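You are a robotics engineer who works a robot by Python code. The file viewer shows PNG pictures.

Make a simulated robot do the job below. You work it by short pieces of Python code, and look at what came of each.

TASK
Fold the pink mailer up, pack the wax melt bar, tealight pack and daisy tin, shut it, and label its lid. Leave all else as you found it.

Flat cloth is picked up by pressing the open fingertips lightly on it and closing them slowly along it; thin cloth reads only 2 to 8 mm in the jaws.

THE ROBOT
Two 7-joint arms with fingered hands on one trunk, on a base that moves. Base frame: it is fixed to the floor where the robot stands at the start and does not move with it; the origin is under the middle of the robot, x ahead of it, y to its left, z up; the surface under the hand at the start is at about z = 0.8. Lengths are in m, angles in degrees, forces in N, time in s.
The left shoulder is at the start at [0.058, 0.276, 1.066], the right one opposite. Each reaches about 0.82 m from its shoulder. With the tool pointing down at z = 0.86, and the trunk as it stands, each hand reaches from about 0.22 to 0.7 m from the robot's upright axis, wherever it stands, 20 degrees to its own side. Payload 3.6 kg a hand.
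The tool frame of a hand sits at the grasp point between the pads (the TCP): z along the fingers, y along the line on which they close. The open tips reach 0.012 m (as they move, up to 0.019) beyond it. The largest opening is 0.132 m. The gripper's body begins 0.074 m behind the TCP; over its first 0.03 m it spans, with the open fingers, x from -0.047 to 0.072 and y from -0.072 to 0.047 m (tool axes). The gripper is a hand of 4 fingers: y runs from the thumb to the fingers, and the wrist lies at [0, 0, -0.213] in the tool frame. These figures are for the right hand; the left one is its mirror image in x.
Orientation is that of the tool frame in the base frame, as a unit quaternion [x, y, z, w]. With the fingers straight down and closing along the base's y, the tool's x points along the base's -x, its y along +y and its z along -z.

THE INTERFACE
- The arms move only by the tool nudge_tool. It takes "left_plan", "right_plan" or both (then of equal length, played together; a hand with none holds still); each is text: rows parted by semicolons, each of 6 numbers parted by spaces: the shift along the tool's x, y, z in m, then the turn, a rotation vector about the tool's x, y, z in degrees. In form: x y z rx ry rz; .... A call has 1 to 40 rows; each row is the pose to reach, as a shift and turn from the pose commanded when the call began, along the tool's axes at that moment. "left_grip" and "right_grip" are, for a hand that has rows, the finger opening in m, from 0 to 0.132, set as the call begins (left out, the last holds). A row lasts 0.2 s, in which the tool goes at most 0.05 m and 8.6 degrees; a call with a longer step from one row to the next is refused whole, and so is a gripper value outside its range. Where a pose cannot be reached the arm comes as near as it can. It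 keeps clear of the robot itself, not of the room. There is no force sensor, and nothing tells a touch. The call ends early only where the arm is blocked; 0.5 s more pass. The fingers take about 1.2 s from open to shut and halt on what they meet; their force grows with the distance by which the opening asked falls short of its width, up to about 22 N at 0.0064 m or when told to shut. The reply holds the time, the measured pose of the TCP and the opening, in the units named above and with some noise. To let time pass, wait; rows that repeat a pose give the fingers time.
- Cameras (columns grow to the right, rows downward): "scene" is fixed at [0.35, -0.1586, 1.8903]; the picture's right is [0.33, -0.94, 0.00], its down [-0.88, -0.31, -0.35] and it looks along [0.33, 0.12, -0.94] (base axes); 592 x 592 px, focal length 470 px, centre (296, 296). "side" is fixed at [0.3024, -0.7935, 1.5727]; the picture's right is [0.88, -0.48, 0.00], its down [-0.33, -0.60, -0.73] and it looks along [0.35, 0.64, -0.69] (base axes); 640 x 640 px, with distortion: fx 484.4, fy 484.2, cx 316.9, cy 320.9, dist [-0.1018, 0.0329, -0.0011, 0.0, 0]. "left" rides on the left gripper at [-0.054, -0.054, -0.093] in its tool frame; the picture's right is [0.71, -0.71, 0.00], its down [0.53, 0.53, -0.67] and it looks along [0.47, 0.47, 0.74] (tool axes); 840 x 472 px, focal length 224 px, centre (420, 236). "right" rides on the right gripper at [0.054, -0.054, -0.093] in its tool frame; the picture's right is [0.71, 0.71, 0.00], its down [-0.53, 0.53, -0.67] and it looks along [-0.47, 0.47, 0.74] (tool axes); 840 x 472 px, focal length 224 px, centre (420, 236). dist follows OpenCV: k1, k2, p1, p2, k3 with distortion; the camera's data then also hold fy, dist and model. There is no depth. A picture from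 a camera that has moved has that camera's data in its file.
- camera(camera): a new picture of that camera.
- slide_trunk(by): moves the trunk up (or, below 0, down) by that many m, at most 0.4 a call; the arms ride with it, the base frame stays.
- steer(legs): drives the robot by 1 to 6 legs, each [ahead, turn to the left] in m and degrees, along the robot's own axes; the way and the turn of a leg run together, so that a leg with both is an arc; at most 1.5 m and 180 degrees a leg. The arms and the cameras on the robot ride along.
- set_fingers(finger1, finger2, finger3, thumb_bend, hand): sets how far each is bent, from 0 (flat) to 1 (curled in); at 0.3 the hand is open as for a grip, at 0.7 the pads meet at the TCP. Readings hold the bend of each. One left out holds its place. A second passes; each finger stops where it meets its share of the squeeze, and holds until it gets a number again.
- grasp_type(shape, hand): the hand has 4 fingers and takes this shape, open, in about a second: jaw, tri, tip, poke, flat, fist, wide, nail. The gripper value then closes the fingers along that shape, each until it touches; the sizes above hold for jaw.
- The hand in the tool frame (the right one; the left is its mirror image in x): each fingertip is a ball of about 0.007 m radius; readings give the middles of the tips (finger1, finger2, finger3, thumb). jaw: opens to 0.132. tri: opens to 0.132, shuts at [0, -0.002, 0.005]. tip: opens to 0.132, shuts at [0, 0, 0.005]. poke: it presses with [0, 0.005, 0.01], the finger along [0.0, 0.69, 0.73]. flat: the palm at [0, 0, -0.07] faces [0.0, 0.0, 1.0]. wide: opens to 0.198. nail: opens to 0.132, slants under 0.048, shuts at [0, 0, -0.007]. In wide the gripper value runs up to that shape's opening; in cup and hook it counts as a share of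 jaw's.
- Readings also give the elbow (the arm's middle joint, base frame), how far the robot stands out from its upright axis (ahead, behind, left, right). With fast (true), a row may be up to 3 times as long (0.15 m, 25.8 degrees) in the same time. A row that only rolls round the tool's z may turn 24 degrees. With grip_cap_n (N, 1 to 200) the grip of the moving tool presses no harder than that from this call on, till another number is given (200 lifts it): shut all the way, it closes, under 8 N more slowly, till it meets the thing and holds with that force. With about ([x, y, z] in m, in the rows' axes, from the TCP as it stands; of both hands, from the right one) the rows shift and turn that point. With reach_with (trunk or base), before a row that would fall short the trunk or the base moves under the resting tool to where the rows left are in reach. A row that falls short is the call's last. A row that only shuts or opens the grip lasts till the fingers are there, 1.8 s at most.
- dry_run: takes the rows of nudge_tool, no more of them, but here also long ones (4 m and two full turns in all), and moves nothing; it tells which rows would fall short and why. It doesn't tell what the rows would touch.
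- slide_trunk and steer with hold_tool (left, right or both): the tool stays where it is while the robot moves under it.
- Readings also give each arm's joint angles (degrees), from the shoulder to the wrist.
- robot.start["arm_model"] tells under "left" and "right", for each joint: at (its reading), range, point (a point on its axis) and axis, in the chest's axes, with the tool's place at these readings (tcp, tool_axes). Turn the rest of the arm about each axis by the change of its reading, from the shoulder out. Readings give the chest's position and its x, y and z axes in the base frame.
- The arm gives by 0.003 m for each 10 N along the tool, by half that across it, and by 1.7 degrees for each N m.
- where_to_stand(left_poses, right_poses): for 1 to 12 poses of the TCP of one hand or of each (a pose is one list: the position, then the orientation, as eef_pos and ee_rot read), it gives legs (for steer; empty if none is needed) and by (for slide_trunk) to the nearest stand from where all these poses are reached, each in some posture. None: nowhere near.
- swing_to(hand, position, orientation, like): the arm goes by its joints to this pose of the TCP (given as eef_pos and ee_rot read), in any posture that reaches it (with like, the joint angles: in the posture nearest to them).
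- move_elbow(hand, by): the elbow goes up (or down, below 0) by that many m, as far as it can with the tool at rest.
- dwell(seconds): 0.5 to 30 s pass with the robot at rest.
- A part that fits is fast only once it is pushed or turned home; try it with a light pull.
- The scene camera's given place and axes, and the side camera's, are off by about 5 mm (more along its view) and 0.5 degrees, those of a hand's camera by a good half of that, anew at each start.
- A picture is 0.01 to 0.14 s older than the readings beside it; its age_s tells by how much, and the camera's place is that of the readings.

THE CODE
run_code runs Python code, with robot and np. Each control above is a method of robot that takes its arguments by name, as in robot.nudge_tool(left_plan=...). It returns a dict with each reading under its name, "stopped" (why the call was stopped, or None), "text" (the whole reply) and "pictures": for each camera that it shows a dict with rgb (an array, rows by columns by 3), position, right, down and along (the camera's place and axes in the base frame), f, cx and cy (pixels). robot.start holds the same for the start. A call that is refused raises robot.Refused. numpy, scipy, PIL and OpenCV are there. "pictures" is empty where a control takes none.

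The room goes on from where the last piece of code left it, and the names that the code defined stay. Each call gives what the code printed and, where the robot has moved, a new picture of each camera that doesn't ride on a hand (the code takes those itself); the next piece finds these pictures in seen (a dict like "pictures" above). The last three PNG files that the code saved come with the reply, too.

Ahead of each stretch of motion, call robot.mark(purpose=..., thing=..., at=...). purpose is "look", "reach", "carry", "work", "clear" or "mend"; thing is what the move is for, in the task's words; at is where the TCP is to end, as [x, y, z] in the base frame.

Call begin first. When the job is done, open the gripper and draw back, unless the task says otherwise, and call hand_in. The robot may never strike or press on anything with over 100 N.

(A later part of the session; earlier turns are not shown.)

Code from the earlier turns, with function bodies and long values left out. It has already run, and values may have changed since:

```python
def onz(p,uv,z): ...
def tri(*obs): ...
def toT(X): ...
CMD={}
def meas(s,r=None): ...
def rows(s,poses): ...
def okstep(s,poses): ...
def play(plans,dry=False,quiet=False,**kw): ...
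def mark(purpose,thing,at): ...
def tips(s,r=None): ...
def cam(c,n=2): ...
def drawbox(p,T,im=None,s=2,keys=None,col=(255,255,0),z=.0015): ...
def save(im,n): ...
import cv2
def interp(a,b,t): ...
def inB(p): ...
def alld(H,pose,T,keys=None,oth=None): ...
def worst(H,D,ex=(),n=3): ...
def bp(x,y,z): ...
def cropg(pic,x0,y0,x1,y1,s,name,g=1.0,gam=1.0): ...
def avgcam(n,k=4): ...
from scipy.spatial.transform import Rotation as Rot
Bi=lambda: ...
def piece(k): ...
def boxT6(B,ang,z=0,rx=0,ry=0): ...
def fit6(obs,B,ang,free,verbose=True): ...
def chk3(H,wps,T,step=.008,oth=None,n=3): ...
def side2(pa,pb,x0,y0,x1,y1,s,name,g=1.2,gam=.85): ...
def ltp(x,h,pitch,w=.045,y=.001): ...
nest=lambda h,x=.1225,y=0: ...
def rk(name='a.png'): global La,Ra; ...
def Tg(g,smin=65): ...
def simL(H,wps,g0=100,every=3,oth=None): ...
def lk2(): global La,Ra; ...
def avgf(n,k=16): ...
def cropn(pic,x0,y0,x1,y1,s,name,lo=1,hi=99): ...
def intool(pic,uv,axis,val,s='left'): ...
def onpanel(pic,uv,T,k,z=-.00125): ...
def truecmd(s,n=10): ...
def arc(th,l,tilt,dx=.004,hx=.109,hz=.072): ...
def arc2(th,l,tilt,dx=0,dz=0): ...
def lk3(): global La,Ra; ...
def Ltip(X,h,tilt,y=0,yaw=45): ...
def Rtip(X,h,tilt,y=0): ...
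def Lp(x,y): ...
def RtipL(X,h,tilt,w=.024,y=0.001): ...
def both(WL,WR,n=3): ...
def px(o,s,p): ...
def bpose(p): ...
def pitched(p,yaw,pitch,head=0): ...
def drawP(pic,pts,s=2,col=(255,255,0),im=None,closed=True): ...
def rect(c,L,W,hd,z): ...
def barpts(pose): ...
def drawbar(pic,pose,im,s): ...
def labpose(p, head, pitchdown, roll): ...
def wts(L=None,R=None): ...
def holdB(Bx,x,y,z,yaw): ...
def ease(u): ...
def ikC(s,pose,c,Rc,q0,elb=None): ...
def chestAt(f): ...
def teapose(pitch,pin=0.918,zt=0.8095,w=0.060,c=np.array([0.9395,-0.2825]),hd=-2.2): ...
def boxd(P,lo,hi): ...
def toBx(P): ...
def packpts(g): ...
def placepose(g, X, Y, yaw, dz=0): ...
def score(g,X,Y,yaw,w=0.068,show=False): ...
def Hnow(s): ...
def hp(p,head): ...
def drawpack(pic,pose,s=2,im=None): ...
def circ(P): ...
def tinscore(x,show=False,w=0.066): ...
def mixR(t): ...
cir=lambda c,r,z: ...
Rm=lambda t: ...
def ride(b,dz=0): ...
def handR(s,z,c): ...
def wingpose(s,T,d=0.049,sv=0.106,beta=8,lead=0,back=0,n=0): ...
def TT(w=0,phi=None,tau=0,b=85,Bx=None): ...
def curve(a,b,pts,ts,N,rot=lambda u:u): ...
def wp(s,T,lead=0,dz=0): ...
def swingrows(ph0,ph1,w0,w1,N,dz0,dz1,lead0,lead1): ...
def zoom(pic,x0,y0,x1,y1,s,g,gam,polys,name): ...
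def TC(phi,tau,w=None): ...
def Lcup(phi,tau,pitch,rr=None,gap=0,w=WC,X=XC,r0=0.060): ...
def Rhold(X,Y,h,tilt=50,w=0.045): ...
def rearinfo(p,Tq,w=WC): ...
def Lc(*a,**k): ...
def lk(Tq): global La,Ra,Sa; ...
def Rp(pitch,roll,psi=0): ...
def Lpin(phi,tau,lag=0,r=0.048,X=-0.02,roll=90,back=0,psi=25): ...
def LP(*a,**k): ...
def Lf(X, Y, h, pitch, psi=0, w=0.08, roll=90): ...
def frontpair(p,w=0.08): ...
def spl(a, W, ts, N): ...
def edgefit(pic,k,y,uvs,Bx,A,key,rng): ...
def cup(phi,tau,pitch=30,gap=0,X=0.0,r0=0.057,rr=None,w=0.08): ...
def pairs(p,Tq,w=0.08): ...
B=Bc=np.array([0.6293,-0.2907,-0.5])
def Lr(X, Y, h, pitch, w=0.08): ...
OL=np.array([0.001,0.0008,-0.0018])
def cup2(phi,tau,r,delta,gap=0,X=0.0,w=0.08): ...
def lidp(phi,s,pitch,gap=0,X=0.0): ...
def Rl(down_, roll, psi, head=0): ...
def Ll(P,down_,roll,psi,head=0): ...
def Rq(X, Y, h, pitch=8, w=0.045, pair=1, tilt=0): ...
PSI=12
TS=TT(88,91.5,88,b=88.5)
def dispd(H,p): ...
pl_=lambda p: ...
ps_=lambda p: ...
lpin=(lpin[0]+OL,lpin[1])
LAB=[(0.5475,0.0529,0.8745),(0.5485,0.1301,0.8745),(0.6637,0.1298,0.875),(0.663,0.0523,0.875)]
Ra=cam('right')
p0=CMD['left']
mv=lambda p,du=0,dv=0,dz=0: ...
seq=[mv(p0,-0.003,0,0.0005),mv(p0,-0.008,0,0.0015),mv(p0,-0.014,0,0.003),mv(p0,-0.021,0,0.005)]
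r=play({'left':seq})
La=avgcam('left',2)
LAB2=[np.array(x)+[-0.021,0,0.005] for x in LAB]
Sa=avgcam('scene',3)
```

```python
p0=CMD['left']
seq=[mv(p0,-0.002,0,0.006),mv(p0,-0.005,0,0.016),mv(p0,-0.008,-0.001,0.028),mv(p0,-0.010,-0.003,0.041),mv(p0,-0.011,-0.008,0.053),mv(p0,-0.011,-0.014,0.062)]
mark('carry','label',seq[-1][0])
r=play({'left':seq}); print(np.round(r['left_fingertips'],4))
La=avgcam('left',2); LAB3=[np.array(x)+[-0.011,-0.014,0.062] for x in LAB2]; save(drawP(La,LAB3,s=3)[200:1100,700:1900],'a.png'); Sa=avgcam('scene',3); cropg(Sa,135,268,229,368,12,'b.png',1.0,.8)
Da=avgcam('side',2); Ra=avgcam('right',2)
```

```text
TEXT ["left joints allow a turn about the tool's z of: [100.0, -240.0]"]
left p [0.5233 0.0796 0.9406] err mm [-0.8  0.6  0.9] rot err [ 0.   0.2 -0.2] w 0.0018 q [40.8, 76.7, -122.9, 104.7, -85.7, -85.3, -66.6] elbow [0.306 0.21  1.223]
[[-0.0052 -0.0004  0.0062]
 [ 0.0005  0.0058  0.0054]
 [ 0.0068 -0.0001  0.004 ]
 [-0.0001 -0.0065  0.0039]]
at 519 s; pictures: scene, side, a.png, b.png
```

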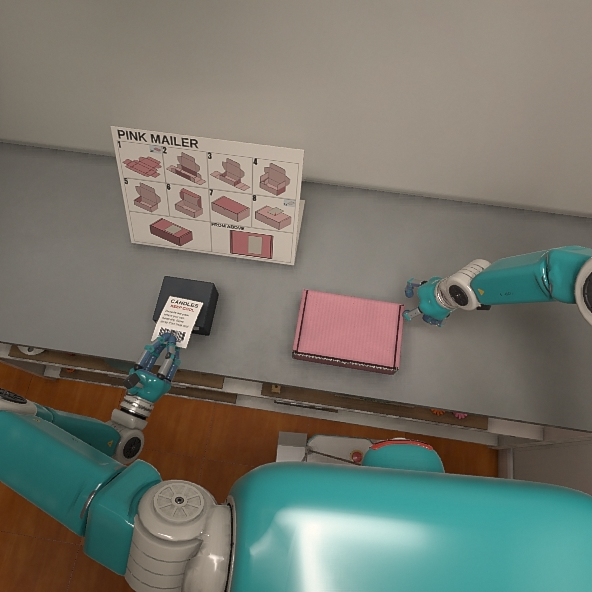

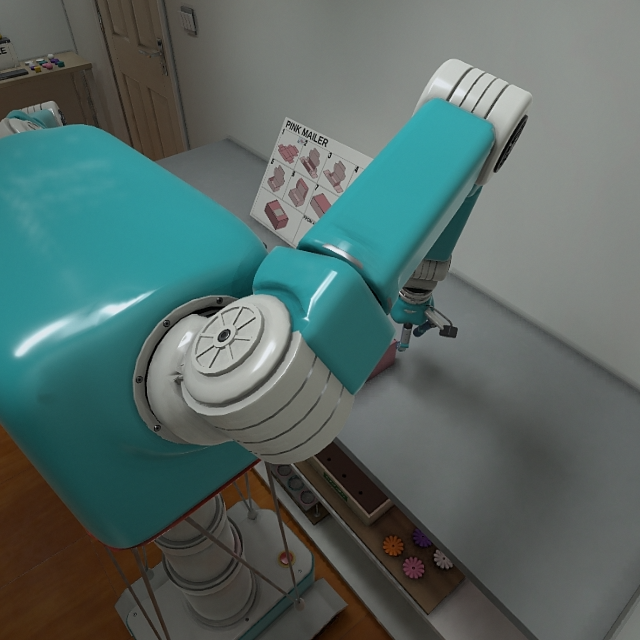

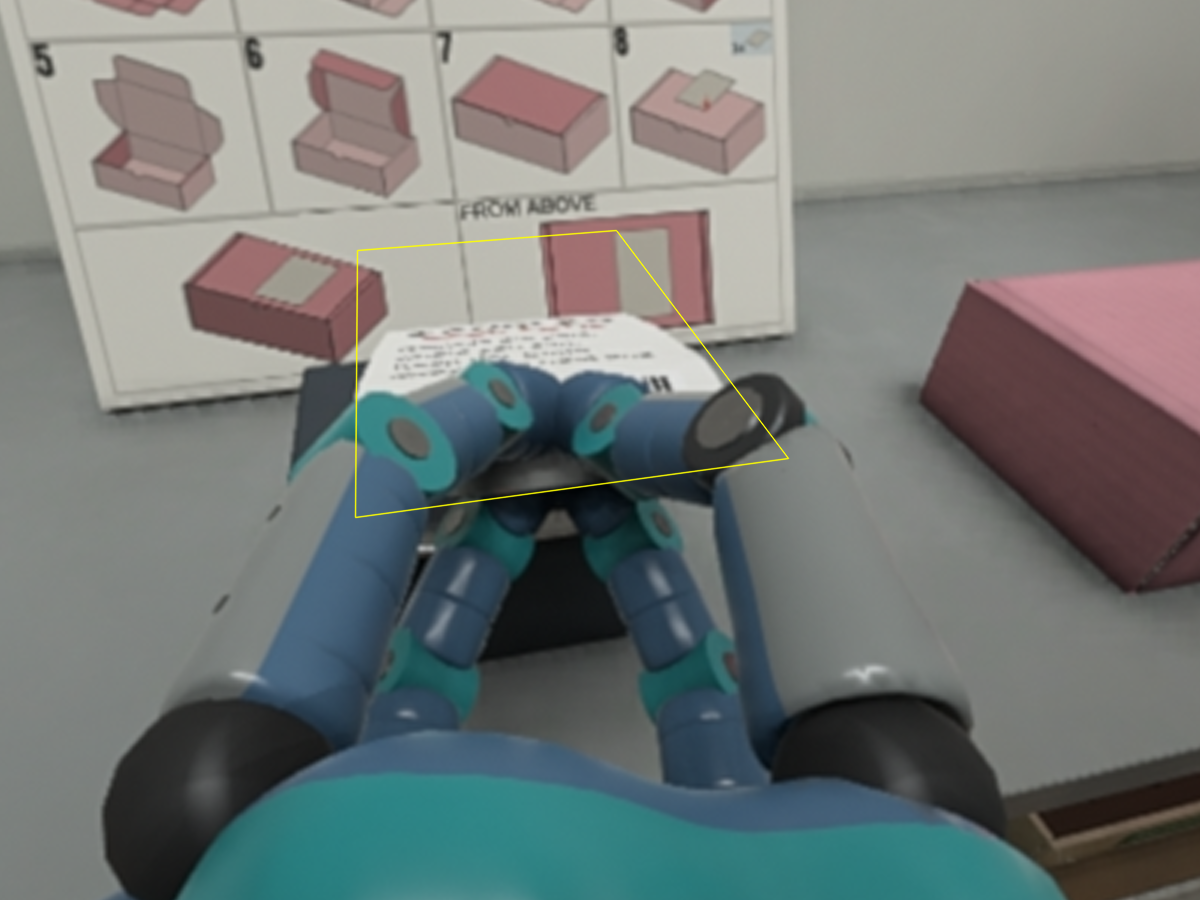

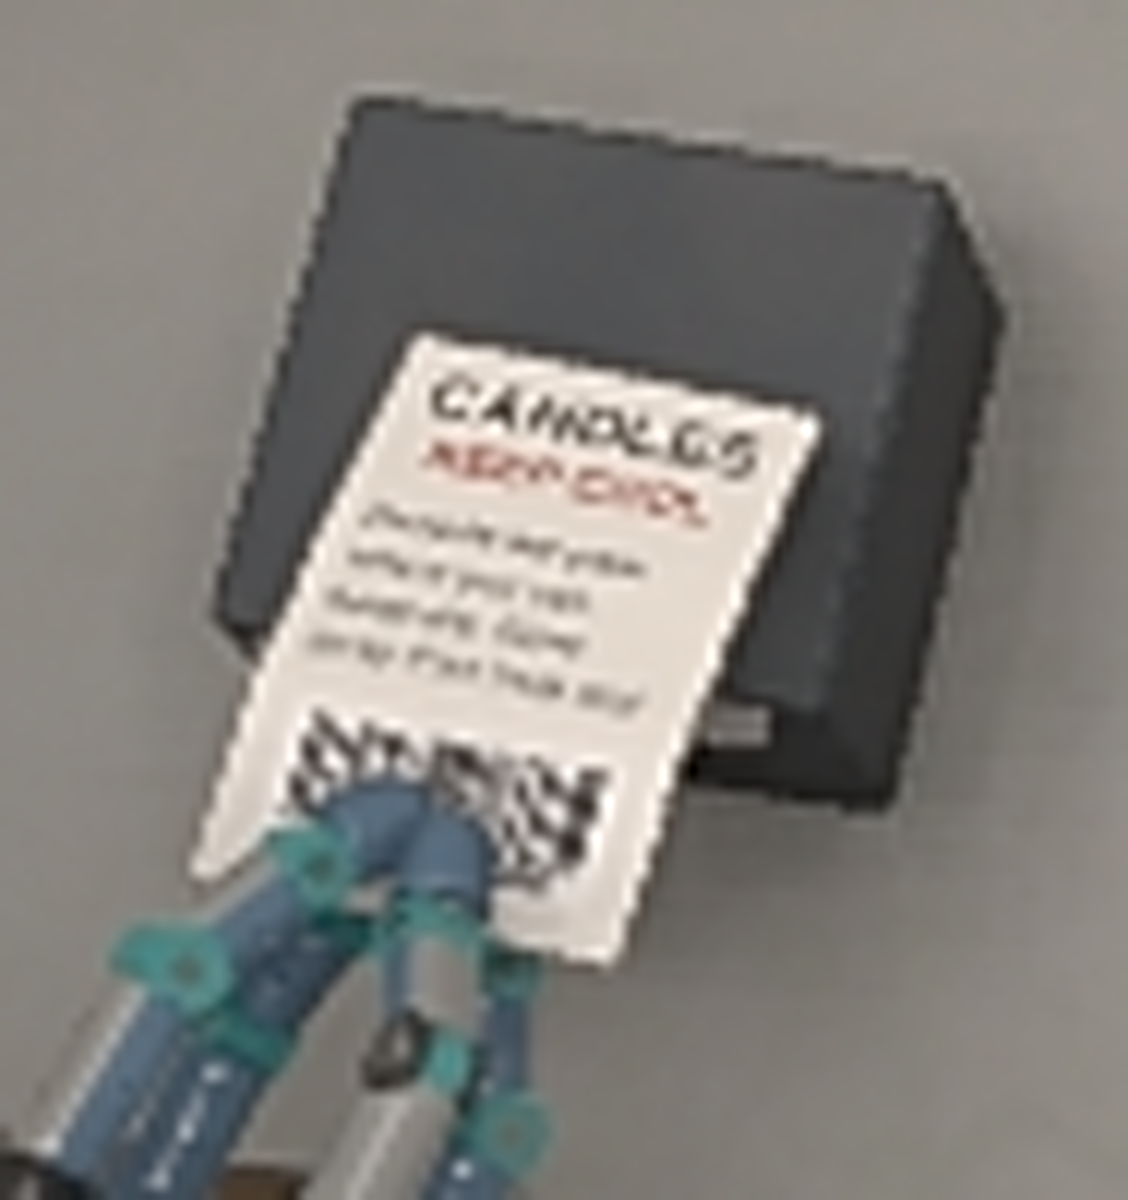

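```python
La=avgcam('left',6); Sa=avgcam('scene',8)
cropg(La,340,155,490,245,10,'a.png',1.0,1.0); cropg(Sa,145,288,215,355,20,'b.png',1.0,1.0)
pl_=lambda p:((700+p[0])/3-.5,(200+p[1])/3-.5); ps_=lambda p:(135+p[0]/12-.5,268+p[1]/12-.5)
P,R=meas('left'); print(P+R[:,2]*.005)
for n,a,b in [('RL',(388,330),(415,333)),('RR',(622,313),(822,415))]:
    X,e=tri((La,pl_(a)),(Sa,ps_(b))); print(n,toT(X).round(4),e)
print([toT(onz(Sa,ps_(p),0.9415)).round(4) for p in((190,875),(612,968))])
```

```text
[0.5281 0.0785 0.9406]
RL [0.629  0.111  0.9177] [0.0002, 0.0002]
RR [0.6256 0.0353 0.9166] [0.0011, 0.0011]
[array([0.5187, 0.1167, 0.9415]), array([0.5137, 0.0413, 0.9415])]
at 519 s; pictures: a.png, b.png
```

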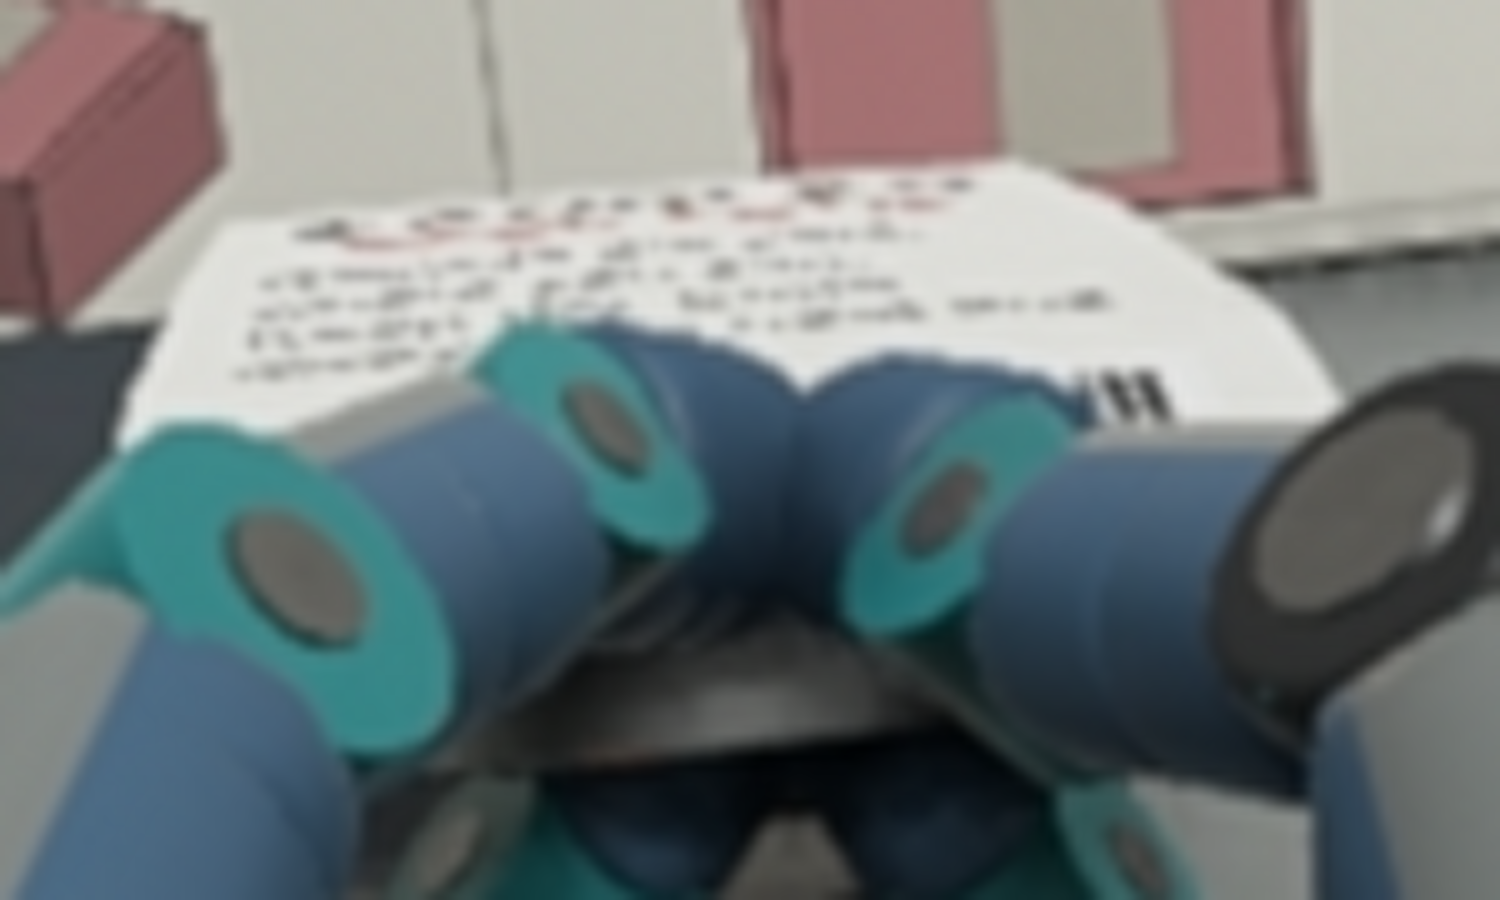

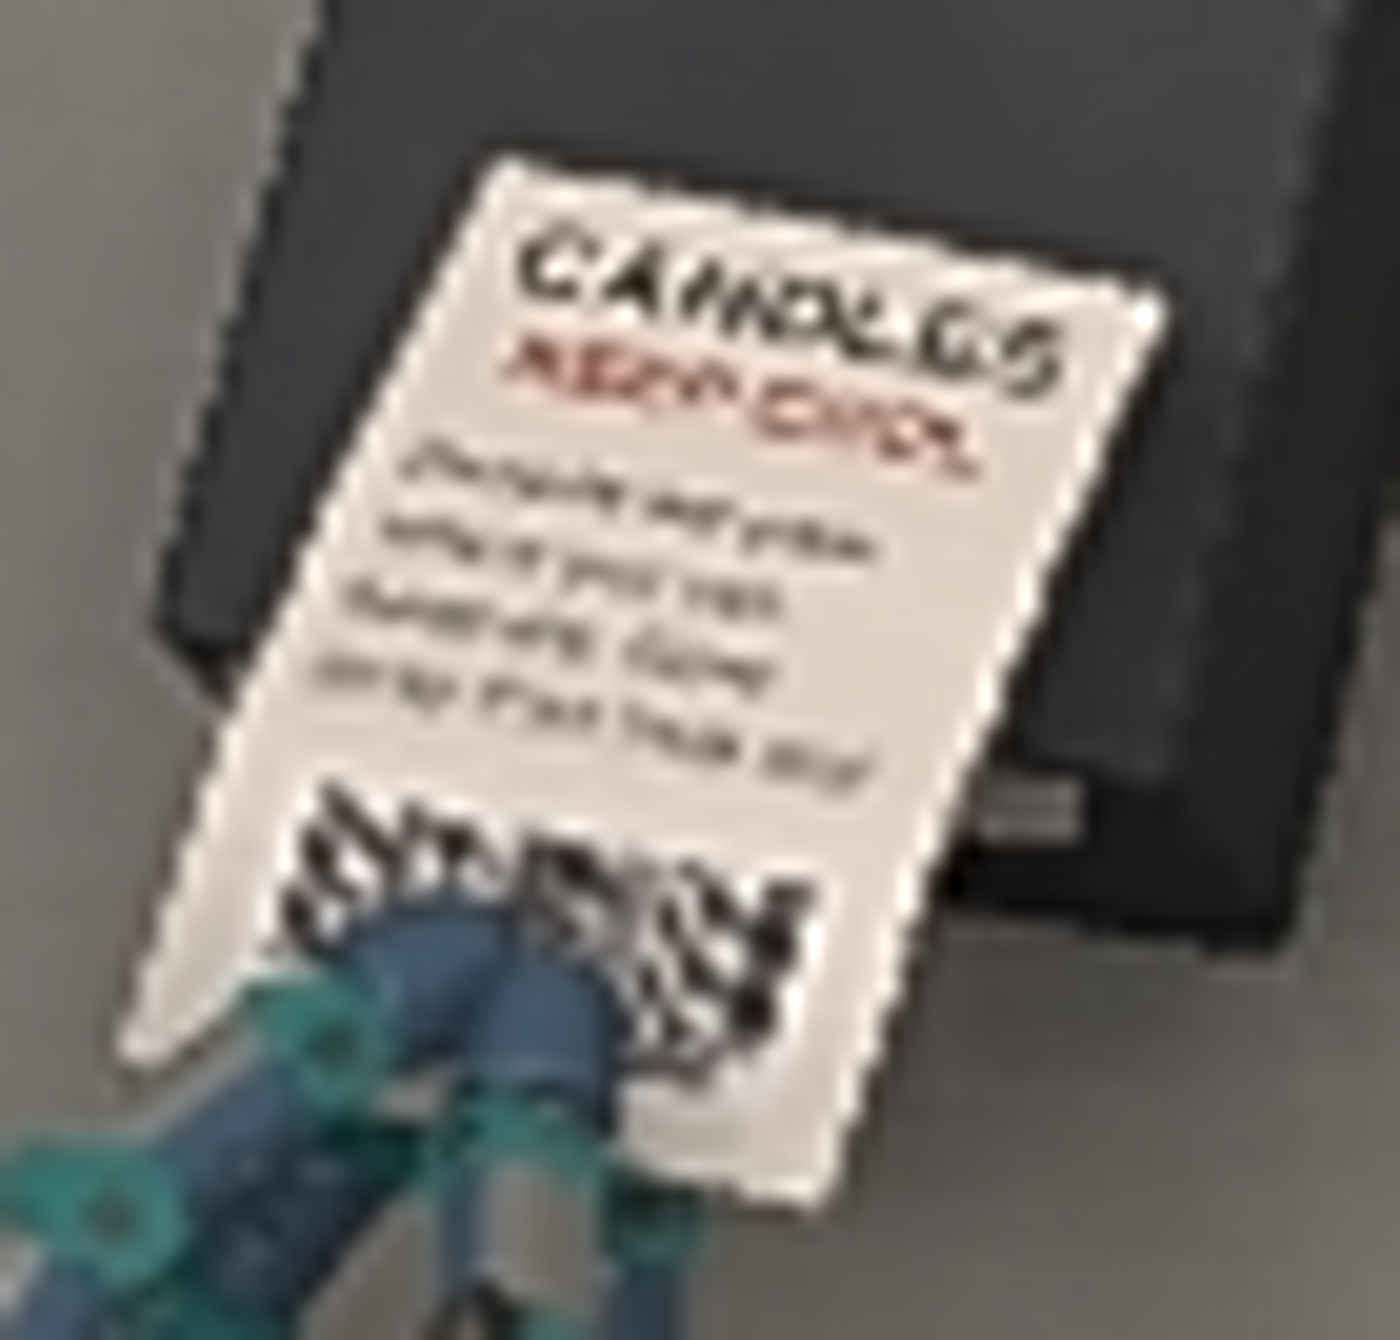

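```python
Hm=cv2.getPerspectiveTransform(np.float32([(1163,533),(1389,527),(1441,686),(1188,689)]),np.float32([(.1165,-.0755),(-.1165,-.0755),(-.1165,.0755),(.1165,.0755)]))
c_=cv2.perspectiveTransform(np.float32([[(1220,547),(1295,546),(1327,667),(1247,668)]]),Hm)[0]; print(c_.round(4),c_.mean(0).round(4))
from scipy.optimize import minimize, brentq
LL=0.1152; SEG=LL/3; S0_=SEG-0.012
def chain(dn,kk,hgt=None):
    # returns node (x,z) from the pinch; hgt: pinch height over the lid (frictionless)
    def nodes(a):
        an=np.radians(dn)+np.r_[0,np.cumsum(a)]; ls=np.array([S0_,SEG,SEG]); return np.cumsum(np.c_[ls*np.cos(an),-ls*np.sin(an)],0)
    def E(a):
        n=nodes(a); return (.5*kk*np.sum(a*a)+((n[0,1]+n[1,1])/2+(n[1,1]+n[2,1])/2))*100
    cons=[] if hgt is None else [{'type':'ineq','fun':lambda a:(nodes(a)[:,1]+hgt)*100}]
    s=minimize(E,np.zeros(2),constraints=cons,method='SLSQP'); return nodes(s.x),np.degrees(s.x)
KK=brentq(lambda k:chain(0,k)[0][-1,1]+0.024,0.05,2); print(KK,chain(0,KK))
for dn,hg in[(10,None),(12,None),(14,0.042),(18,0.036),(24,0.030),(30,0.025),(34,0.022)]: n,a=chain(dn,KK,hg); print(dn,hg,n.round(4).tolist(),a.round(1))
# label frame in the hand
P,R=meas('left'); F0=(np.array([0.5282,0.0784,0.9408]),Rot.from_euler('z',-3.0,degrees=True).as_matrix())
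Pm=CMD['left'][0]-OL; relp=F0[1].T@(P-F0[0]); relR=F0[1].T@CMD['left'][1]; print(relp)
def Lb_(X,Y,h,dn,dh=0):
    Rf=Rot.from_euler('z',B[2]+dh,degrees=True).as_matrix()@Rot.from_euler('y',dn,degrees=True).as_matrix(); return (bp(X,Y,h)+Rf@relp+OL,Rf@relR)
XL,YF,HL=0.021,0.0596,0.0725
n,_=chain(12,KK); lhov=Lb_(XL,YF-n[-1,0],HL-n[-1,1]+0.012,12)
N=17; car=curve(CMD['left'],lhov,[np.array([0.535,-0.03,0.962]),np.array([0.575,-0.22,0.955])],[0,.3,.76,1],N,rot=lambda u:(u-.25)/.75)
lay=[]; Hn=Hnow('left')
for dn,hg in[(12,0.0445),(15,0.040),(19,0.035),(24,0.030),(29,0.026)]:
    n,a=chain(dn,KK,hg); p=Lb_(XL,YF-n[-1,0],HL+hg,dn); lay.append(p); print(dn,hg,inB(p[0]).round(4),worst(Hn,alld(Hn,(p[0]-OL,p[1]),TS,keys=['lid','f']),n=2))
print(okstep('left',car+lay)); print(robot.dry_run(left_plan=rows('left',car+lay))['text'])
```

```text
[[ 0.06   -0.0591]
 [-0.0165 -0.0582]
 [-0.0176  0.0579]
 [ 0.0574  0.0578]] [ 0.0208 -0.0004]
0.2588663096157514 (array([[ 0.0264, -0.    ],
       [ 0.0633, -0.0107],
       [ 0.0993, -0.024 ]]), array([16.2278,  3.9871]))
10 None [[0.026, -0.0046], [0.0607, -0.021], [0.0943, -0.0396]] [15.2  3.7]
12 None [[0.0258, -0.0055], [0.06, -0.0229], [0.0931, -0.0425]] [15.   3.7]
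14 0.042 [[0.0256, -0.0064], [0.06, -0.0235], [0.0936, -0.042]] [12.4  2.4]
18 0.036 [[0.0251, -0.0082], [0.0607, -0.0227], [0.0967, -0.036]] [ 4.2 -1.9]
24 0.03 [[0.0241, -0.0107], [0.0606, -0.0227], [0.0983, -0.03]] [-5.9 -7.1]
30 0.025 [[0.0229, -0.0132], [0.06, -0.023], [0.0983, -0.025]] [-15.2 -11.9]
34 0.022 [[0.0219, -0.0148], [0.0596, -0.022], [0.098, -0.022]] [-23.1 -10.9]
[-0.005   0.0009 -0.0002]
12 0.0445 [ 0.0193 -0.0374  0.116 ] [(19, 'f3p', 'f'), (24, 'f2p', 'lid')]
15 0.04 [ 0.0193 -0.039   0.1118] [(17, 'f3p', 'f'), (22, 'f2p', 'lid')]
19 0.035 [ 0.0193 -0.0412  0.1071] [(16, 'f2p', 'f'), (20, 'f2m', 'lid')]
24 0.03 [ 0.0193 -0.0424  0.1025] [(14, 'f2p', 'f'), (16, 'f2m', 'lid')]
29 0.026 [ 0.0193 -0.0423  0.0989] [(13, 'f2m', 'f'), (14, 'f2m', 'lid')]
True
every row is in reach
left fingertips at the last pose, as now bent (base frame): [[0.64, -0.194, 0.901], [0.635, -0.194, 0.894], [0.635, -0.203, 0.895], [0.639, -0.202, 0.903]]
at 519 s; pictures: scene, side
```

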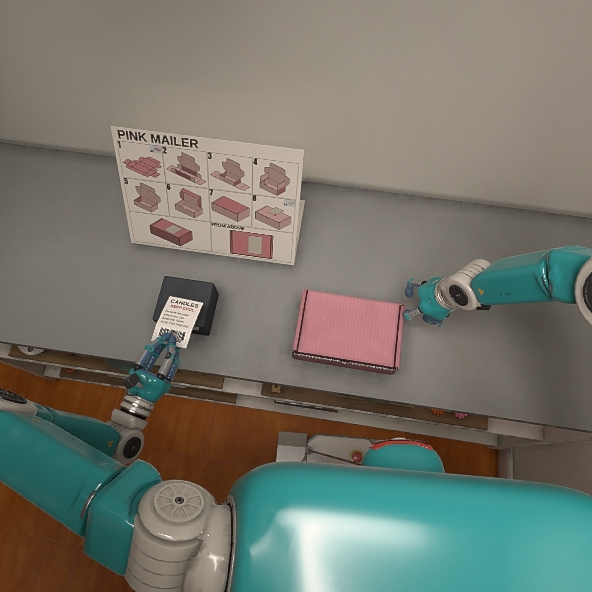

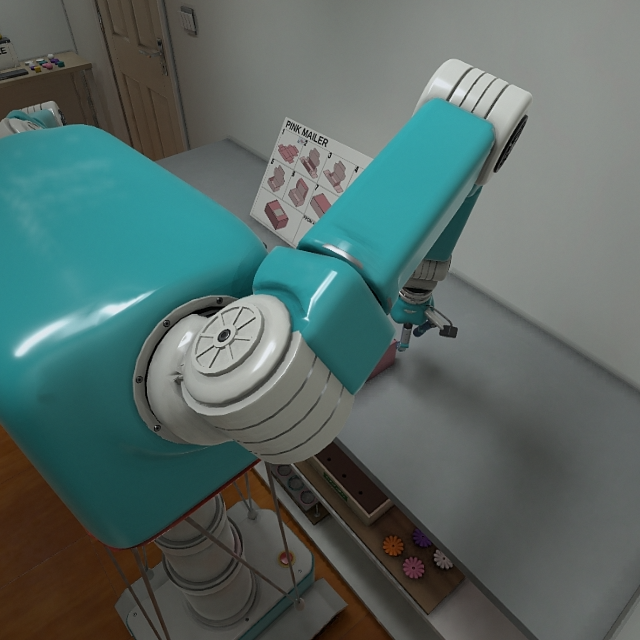

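```python
mark('carry','label',car[-1][0])
r=play({'left':car}); print(np.round(r['left_fingertips'],4))
La=avgcam('left',4); Sa=avgcam('scene',6); Ra=avgcam('right',4)
TGT=[bp(XL+sx*0.0387,y,HL) for sx,y in((-1,YF),(1,YF),(1,YF-LL),(-1,YF-LL))]
im=drawbox(La,TS,s=3,keys=['lid']); save(drawP(La,TGT,s=3,im=im,col=(0,255,255))[150:1000,650:1900],'a.png')
im=drawbox(Ra,TS,s=3,keys=['lid']); save(drawP(Ra,TGT,s=3,im=im,col=(0,255,255))[400:1200,1050:2050],'b.png')
cropg(Sa,285,280,425,390,10,'c.png',1.0,1.0)
```

```text
TEXT ["left joints allow a turn about the tool's z of: [100.0, -330.0]"]
left p [ 0.5894 -0.3105  0.9285] err mm [-2.4 -0.9  2.4] rot err [-0.1 -0.1  0. ] w 0.0013 q [43.8, 22.4, -100.9, 108.3, -41.3, -90.2, -118.5] elbow [ 0.428 -0.004  1.066]
[[-0.0052 -0.0004  0.0062]
 [ 0.0005  0.0058  0.0054]
 [ 0.0068 -0.0001  0.004 ]
 [-0.0001 -0.0065  0.0039]]
at 523 s; pictures: scene, side, a.png, b.png, c.png
```

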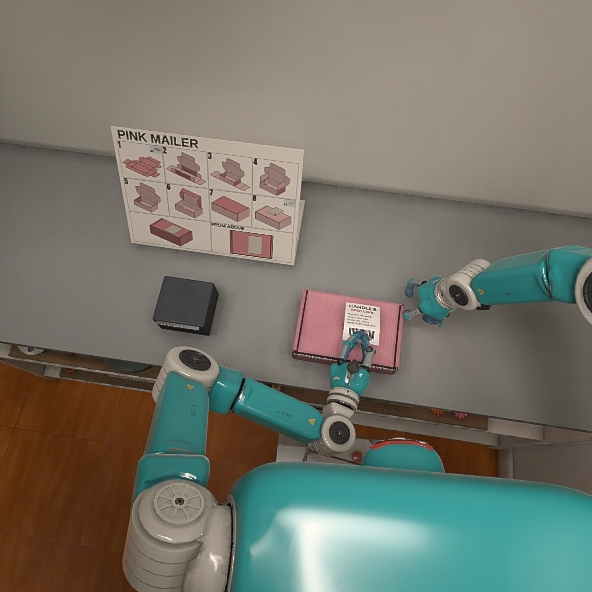

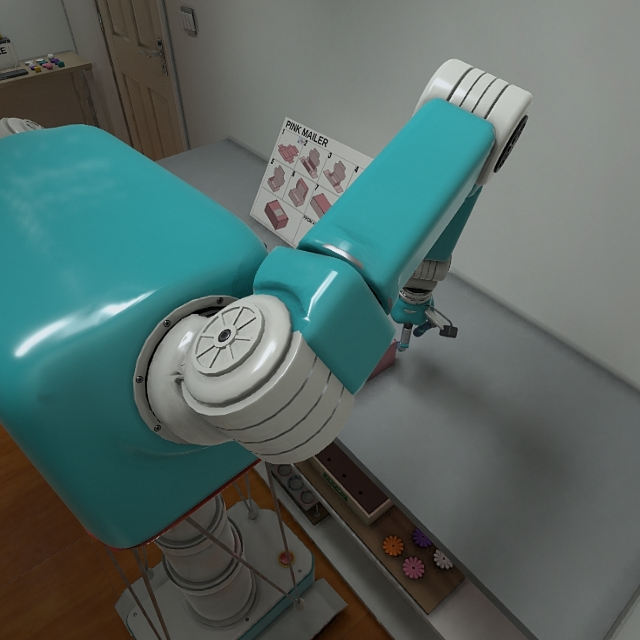

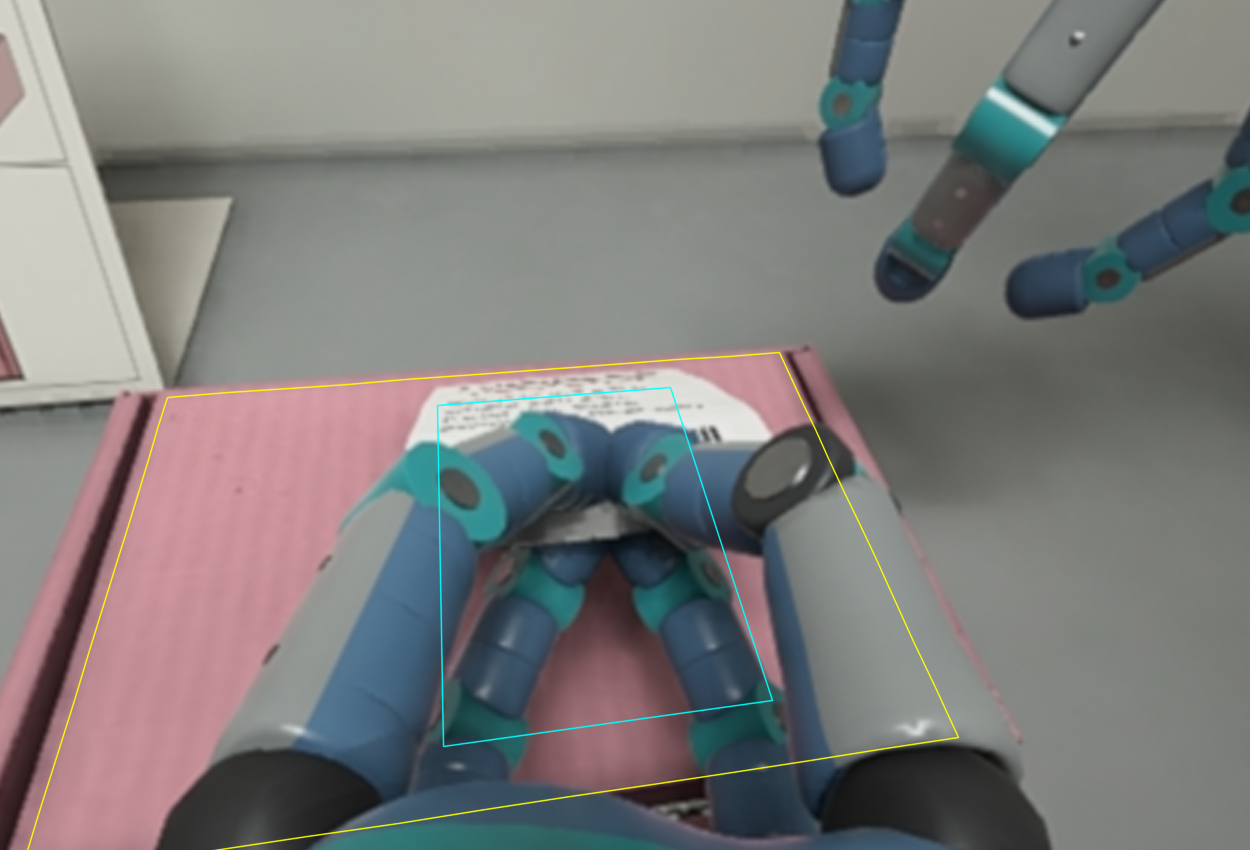

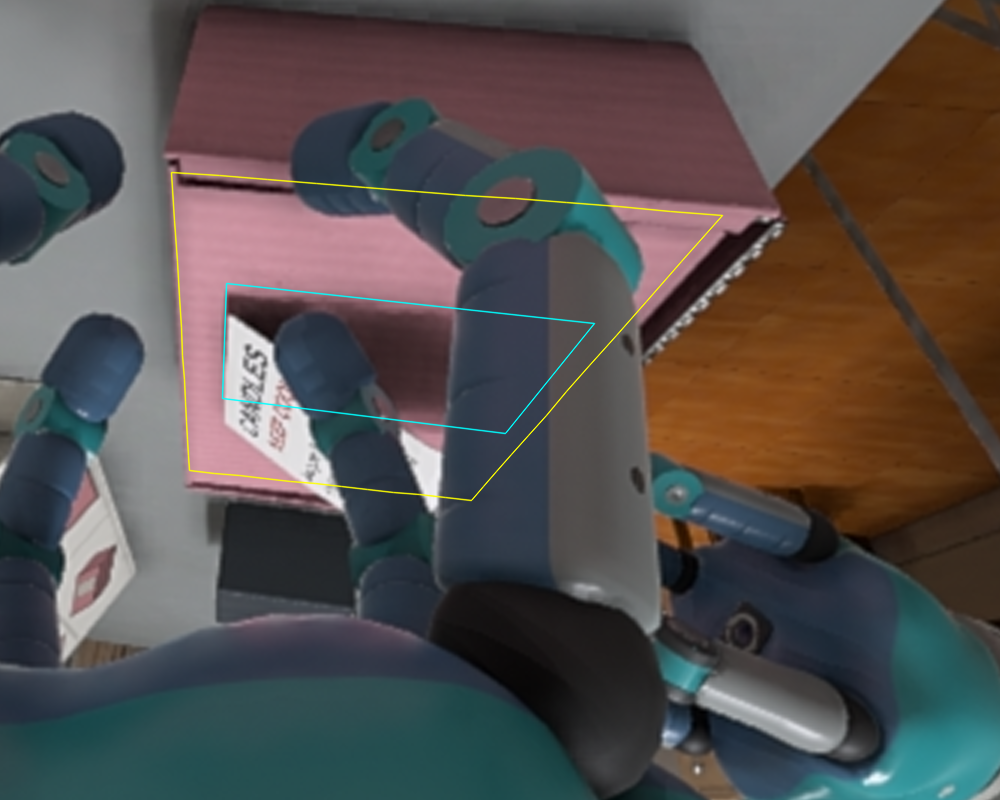

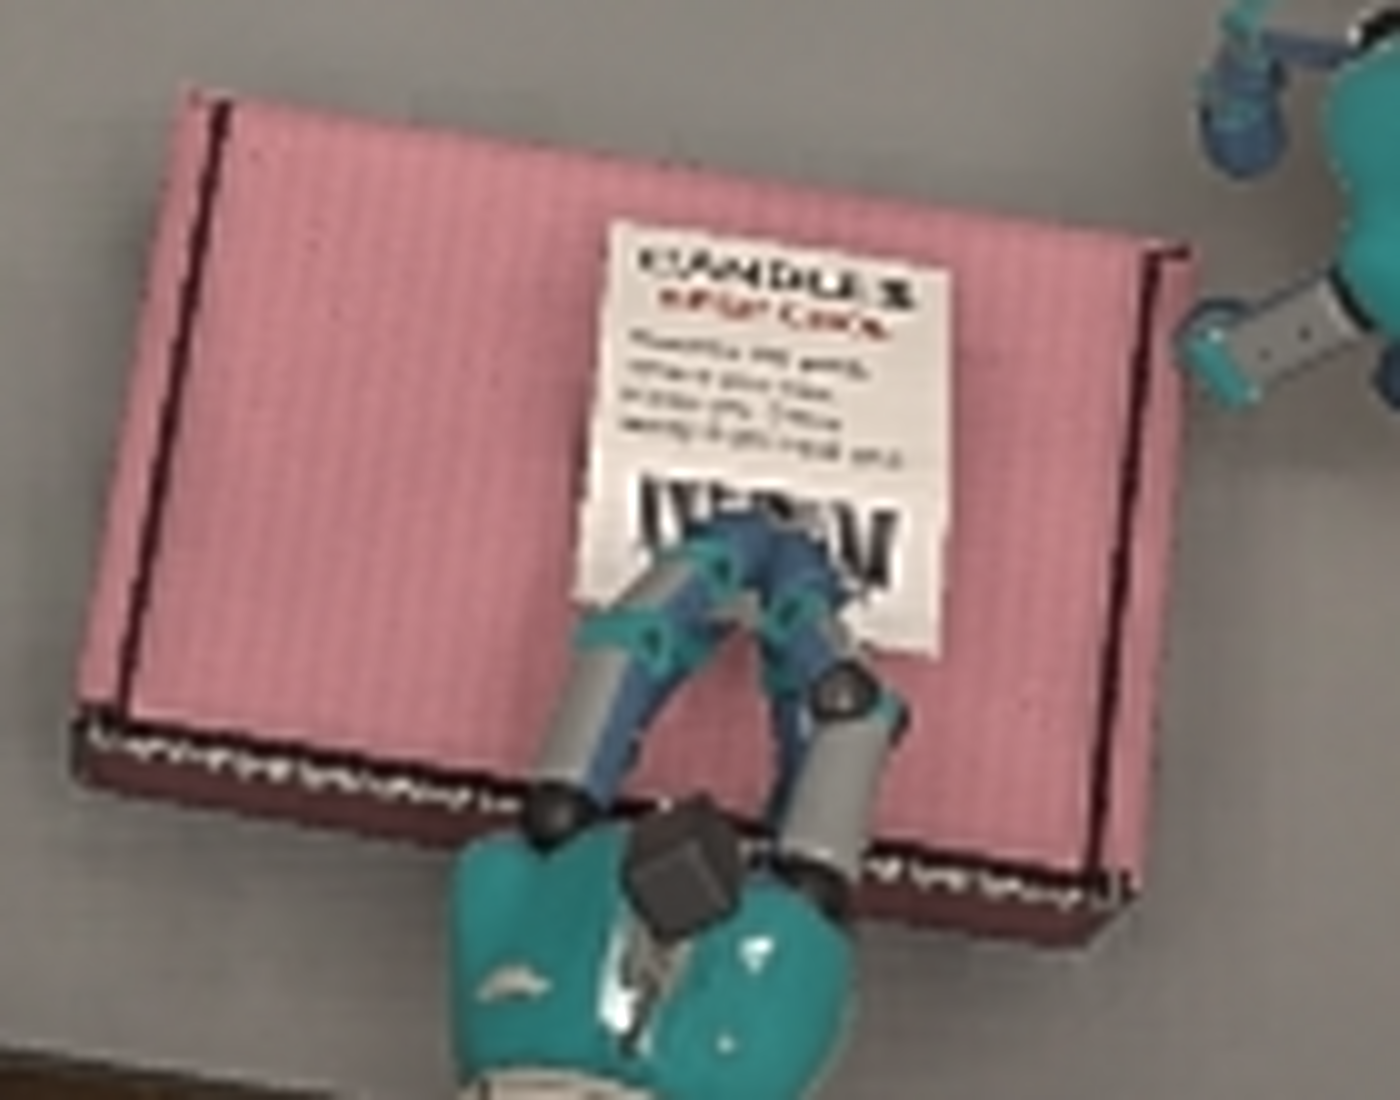

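```python
pl_=lambda p:((650+p[0])/3-.5,(150+p[1])/3-.5); pr_=lambda p:((1050+p[0])/3-.5,(400+p[1])/3-.5); ps_=lambda p:(285+p[0]/10-.5,280+p[1]/10-.5)
for n,a,b,c in [('RL',(437,386),(225,428),(610,220)),('RR',(676,368),(229,315),(950,272))]:
    X,e=tri((La,pl_(a)),(Ra,pr_(b)),(Sa,ps_(c))); print(n,inB(toT(X)).round(4),e, 'L+S',inB(toT(tri((La,pl_(a)),(Sa,ps_(c)))[0])).round(4),'R+S',inB(toT(tri((Ra,pr_(b)),(Sa,ps_(c)))[0])).round(4))
print('near',[inB(toT(onz(Sa,ps_(p),0.9305))).round(4) for p in((572,602),(940,662))])
print('lid scene',[inB(toT(onz(Sa,ps_(p),z))).round(4) for p,z in(((228,100),.8735),((1148,240),.8735),((1088,866),.871),((130,712),.871))])
print('lid left',[inB(toT(onz(La,pl_(p),.8735))).round(4) for p in((160,391),(783,349))])
print('pinch',inB(meas('left')[0]+meas('left')[1][:,2]*.005))
```

```text
RL [-0.0167  0.0558  0.085 ] [0.0015, 0.0017, 0.0004] L+S [-0.0165  0.0564  0.0827] R+S [-0.0171  0.056   0.0859]
RR [0.0596 0.0563 0.0838] [0.0007, 0.0013, 0.0006] L+S [0.0599 0.0561 0.083 ] R+S [0.0598 0.0564 0.0846]
near [array([-0.0168, -0.0466,  0.1305]), array([ 0.0602, -0.0471,  0.1305])]
lid scene [array([-0.1066,  0.0747,  0.0735]), array([0.105 , 0.0744, 0.0735]), array([ 0.1047, -0.0707,  0.071 ]), array([-0.1061, -0.0702,  0.071 ])]
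lid left [array([-0.105 ,  0.0758,  0.0735]), array([0.1041, 0.074 , 0.0735])]
pinch [ 0.021  -0.0349  0.1275]
at 523 s; pictures: none, as the robot has not moved
```

```python
XL2,YF2,HL=0.020,0.0596+0.003,0.0735
lay=[]
for dn,hg in[(12,0.050),(12,0.045),(14,0.041),(18,0.036),(23,0.031),(28,0.0265),(32,0.023)]:
    n,a=chain(dn,KK,hg); p=Lb_(XL2,YF2-n[-1,0],HL+hg-0.0005,dn); lay.append(p); print(dn,hg,inB(p[0]).round(4),worst(Hn,alld(Hn,(p[0]-OL,p[1]),TS,keys=['lid','f']),n=2))
assert okstep('left',lay)
mark('carry','label',lay[-1][0])
r=play({'left':lay})
def lklab():
    global La,Sa,Ra
    La=avgcam('left',3); Sa=avgcam('scene',6); Ra=avgcam('right',3)
    save(drawP(La,TGT,s=3,col=(0,255,255))[50:900,650:1900],'a.png'); save(drawP(Ra,TGT,s=3,col=(0,255,255))[300:1200,900:2150],'b.png'); save(drawP(Sa,TGT,s=10,col=(0,255,255))[2800:3900,2850:4250],'c.png')
TGT=[bp(0.0203+sx*0.0387,y,h_) for sx,y,h_ in((-1,YF,.0735),(1,YF,.0735),(1,YF-LL,.0715),(-1,YF-LL,.0715))]
lklab(); print('pinch',inB(meas('left')[0]+meas('left')[1][:,2]*.005))
```

```text
12 0.05 [ 0.0183 -0.0344  0.122 ] [(26, 'f3p', 'f'), (30, 'f3p', 'lid')]
12 0.045 [ 0.0183 -0.0344  0.117 ] [(21, 'f3p', 'f'), (25, 'f3p', 'lid')]
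14 0.041 [ 0.0183 -0.0355  0.1132] [(18, 'f3p', 'f'), (22, 'f2p', 'lid')]
18 0.036 [ 0.0183 -0.0379  0.1086] [(16, 'f3p', 'f'), (20, 'f2p', 'lid')]
23 0.031 [ 0.0183 -0.0392  0.104 ] [(15, 'f2p', 'f'), (17, 'f2m', 'lid')]
28 0.0265 [ 0.0183 -0.0394  0.0999] [(14, 'f2m', 'lid'), (14, 'f2p', 'f')]
32 0.023 [ 0.0183 -0.0389  0.0967] [(12, 'f2m', 'lid'), (13, 'f2p', 'f')]
TEXT ["left joints allow a turn about the tool's z of: [110.0, -210.0]"]
left p [ 0.5892 -0.308   0.8979] err mm [-1.   0.6  1.2] rot err [ 0.2 -0.   0.1] w 0.0011 q [45.9, 25.3, -94.7, 113.2, -17.8, -84.0, -122.1] elbow [0.44  0.011 1.08 ]
pinch [ 0.0185 -0.0357  0.0953]
at 525 s; pictures: scene, side, a.png, b.png, c.png
```

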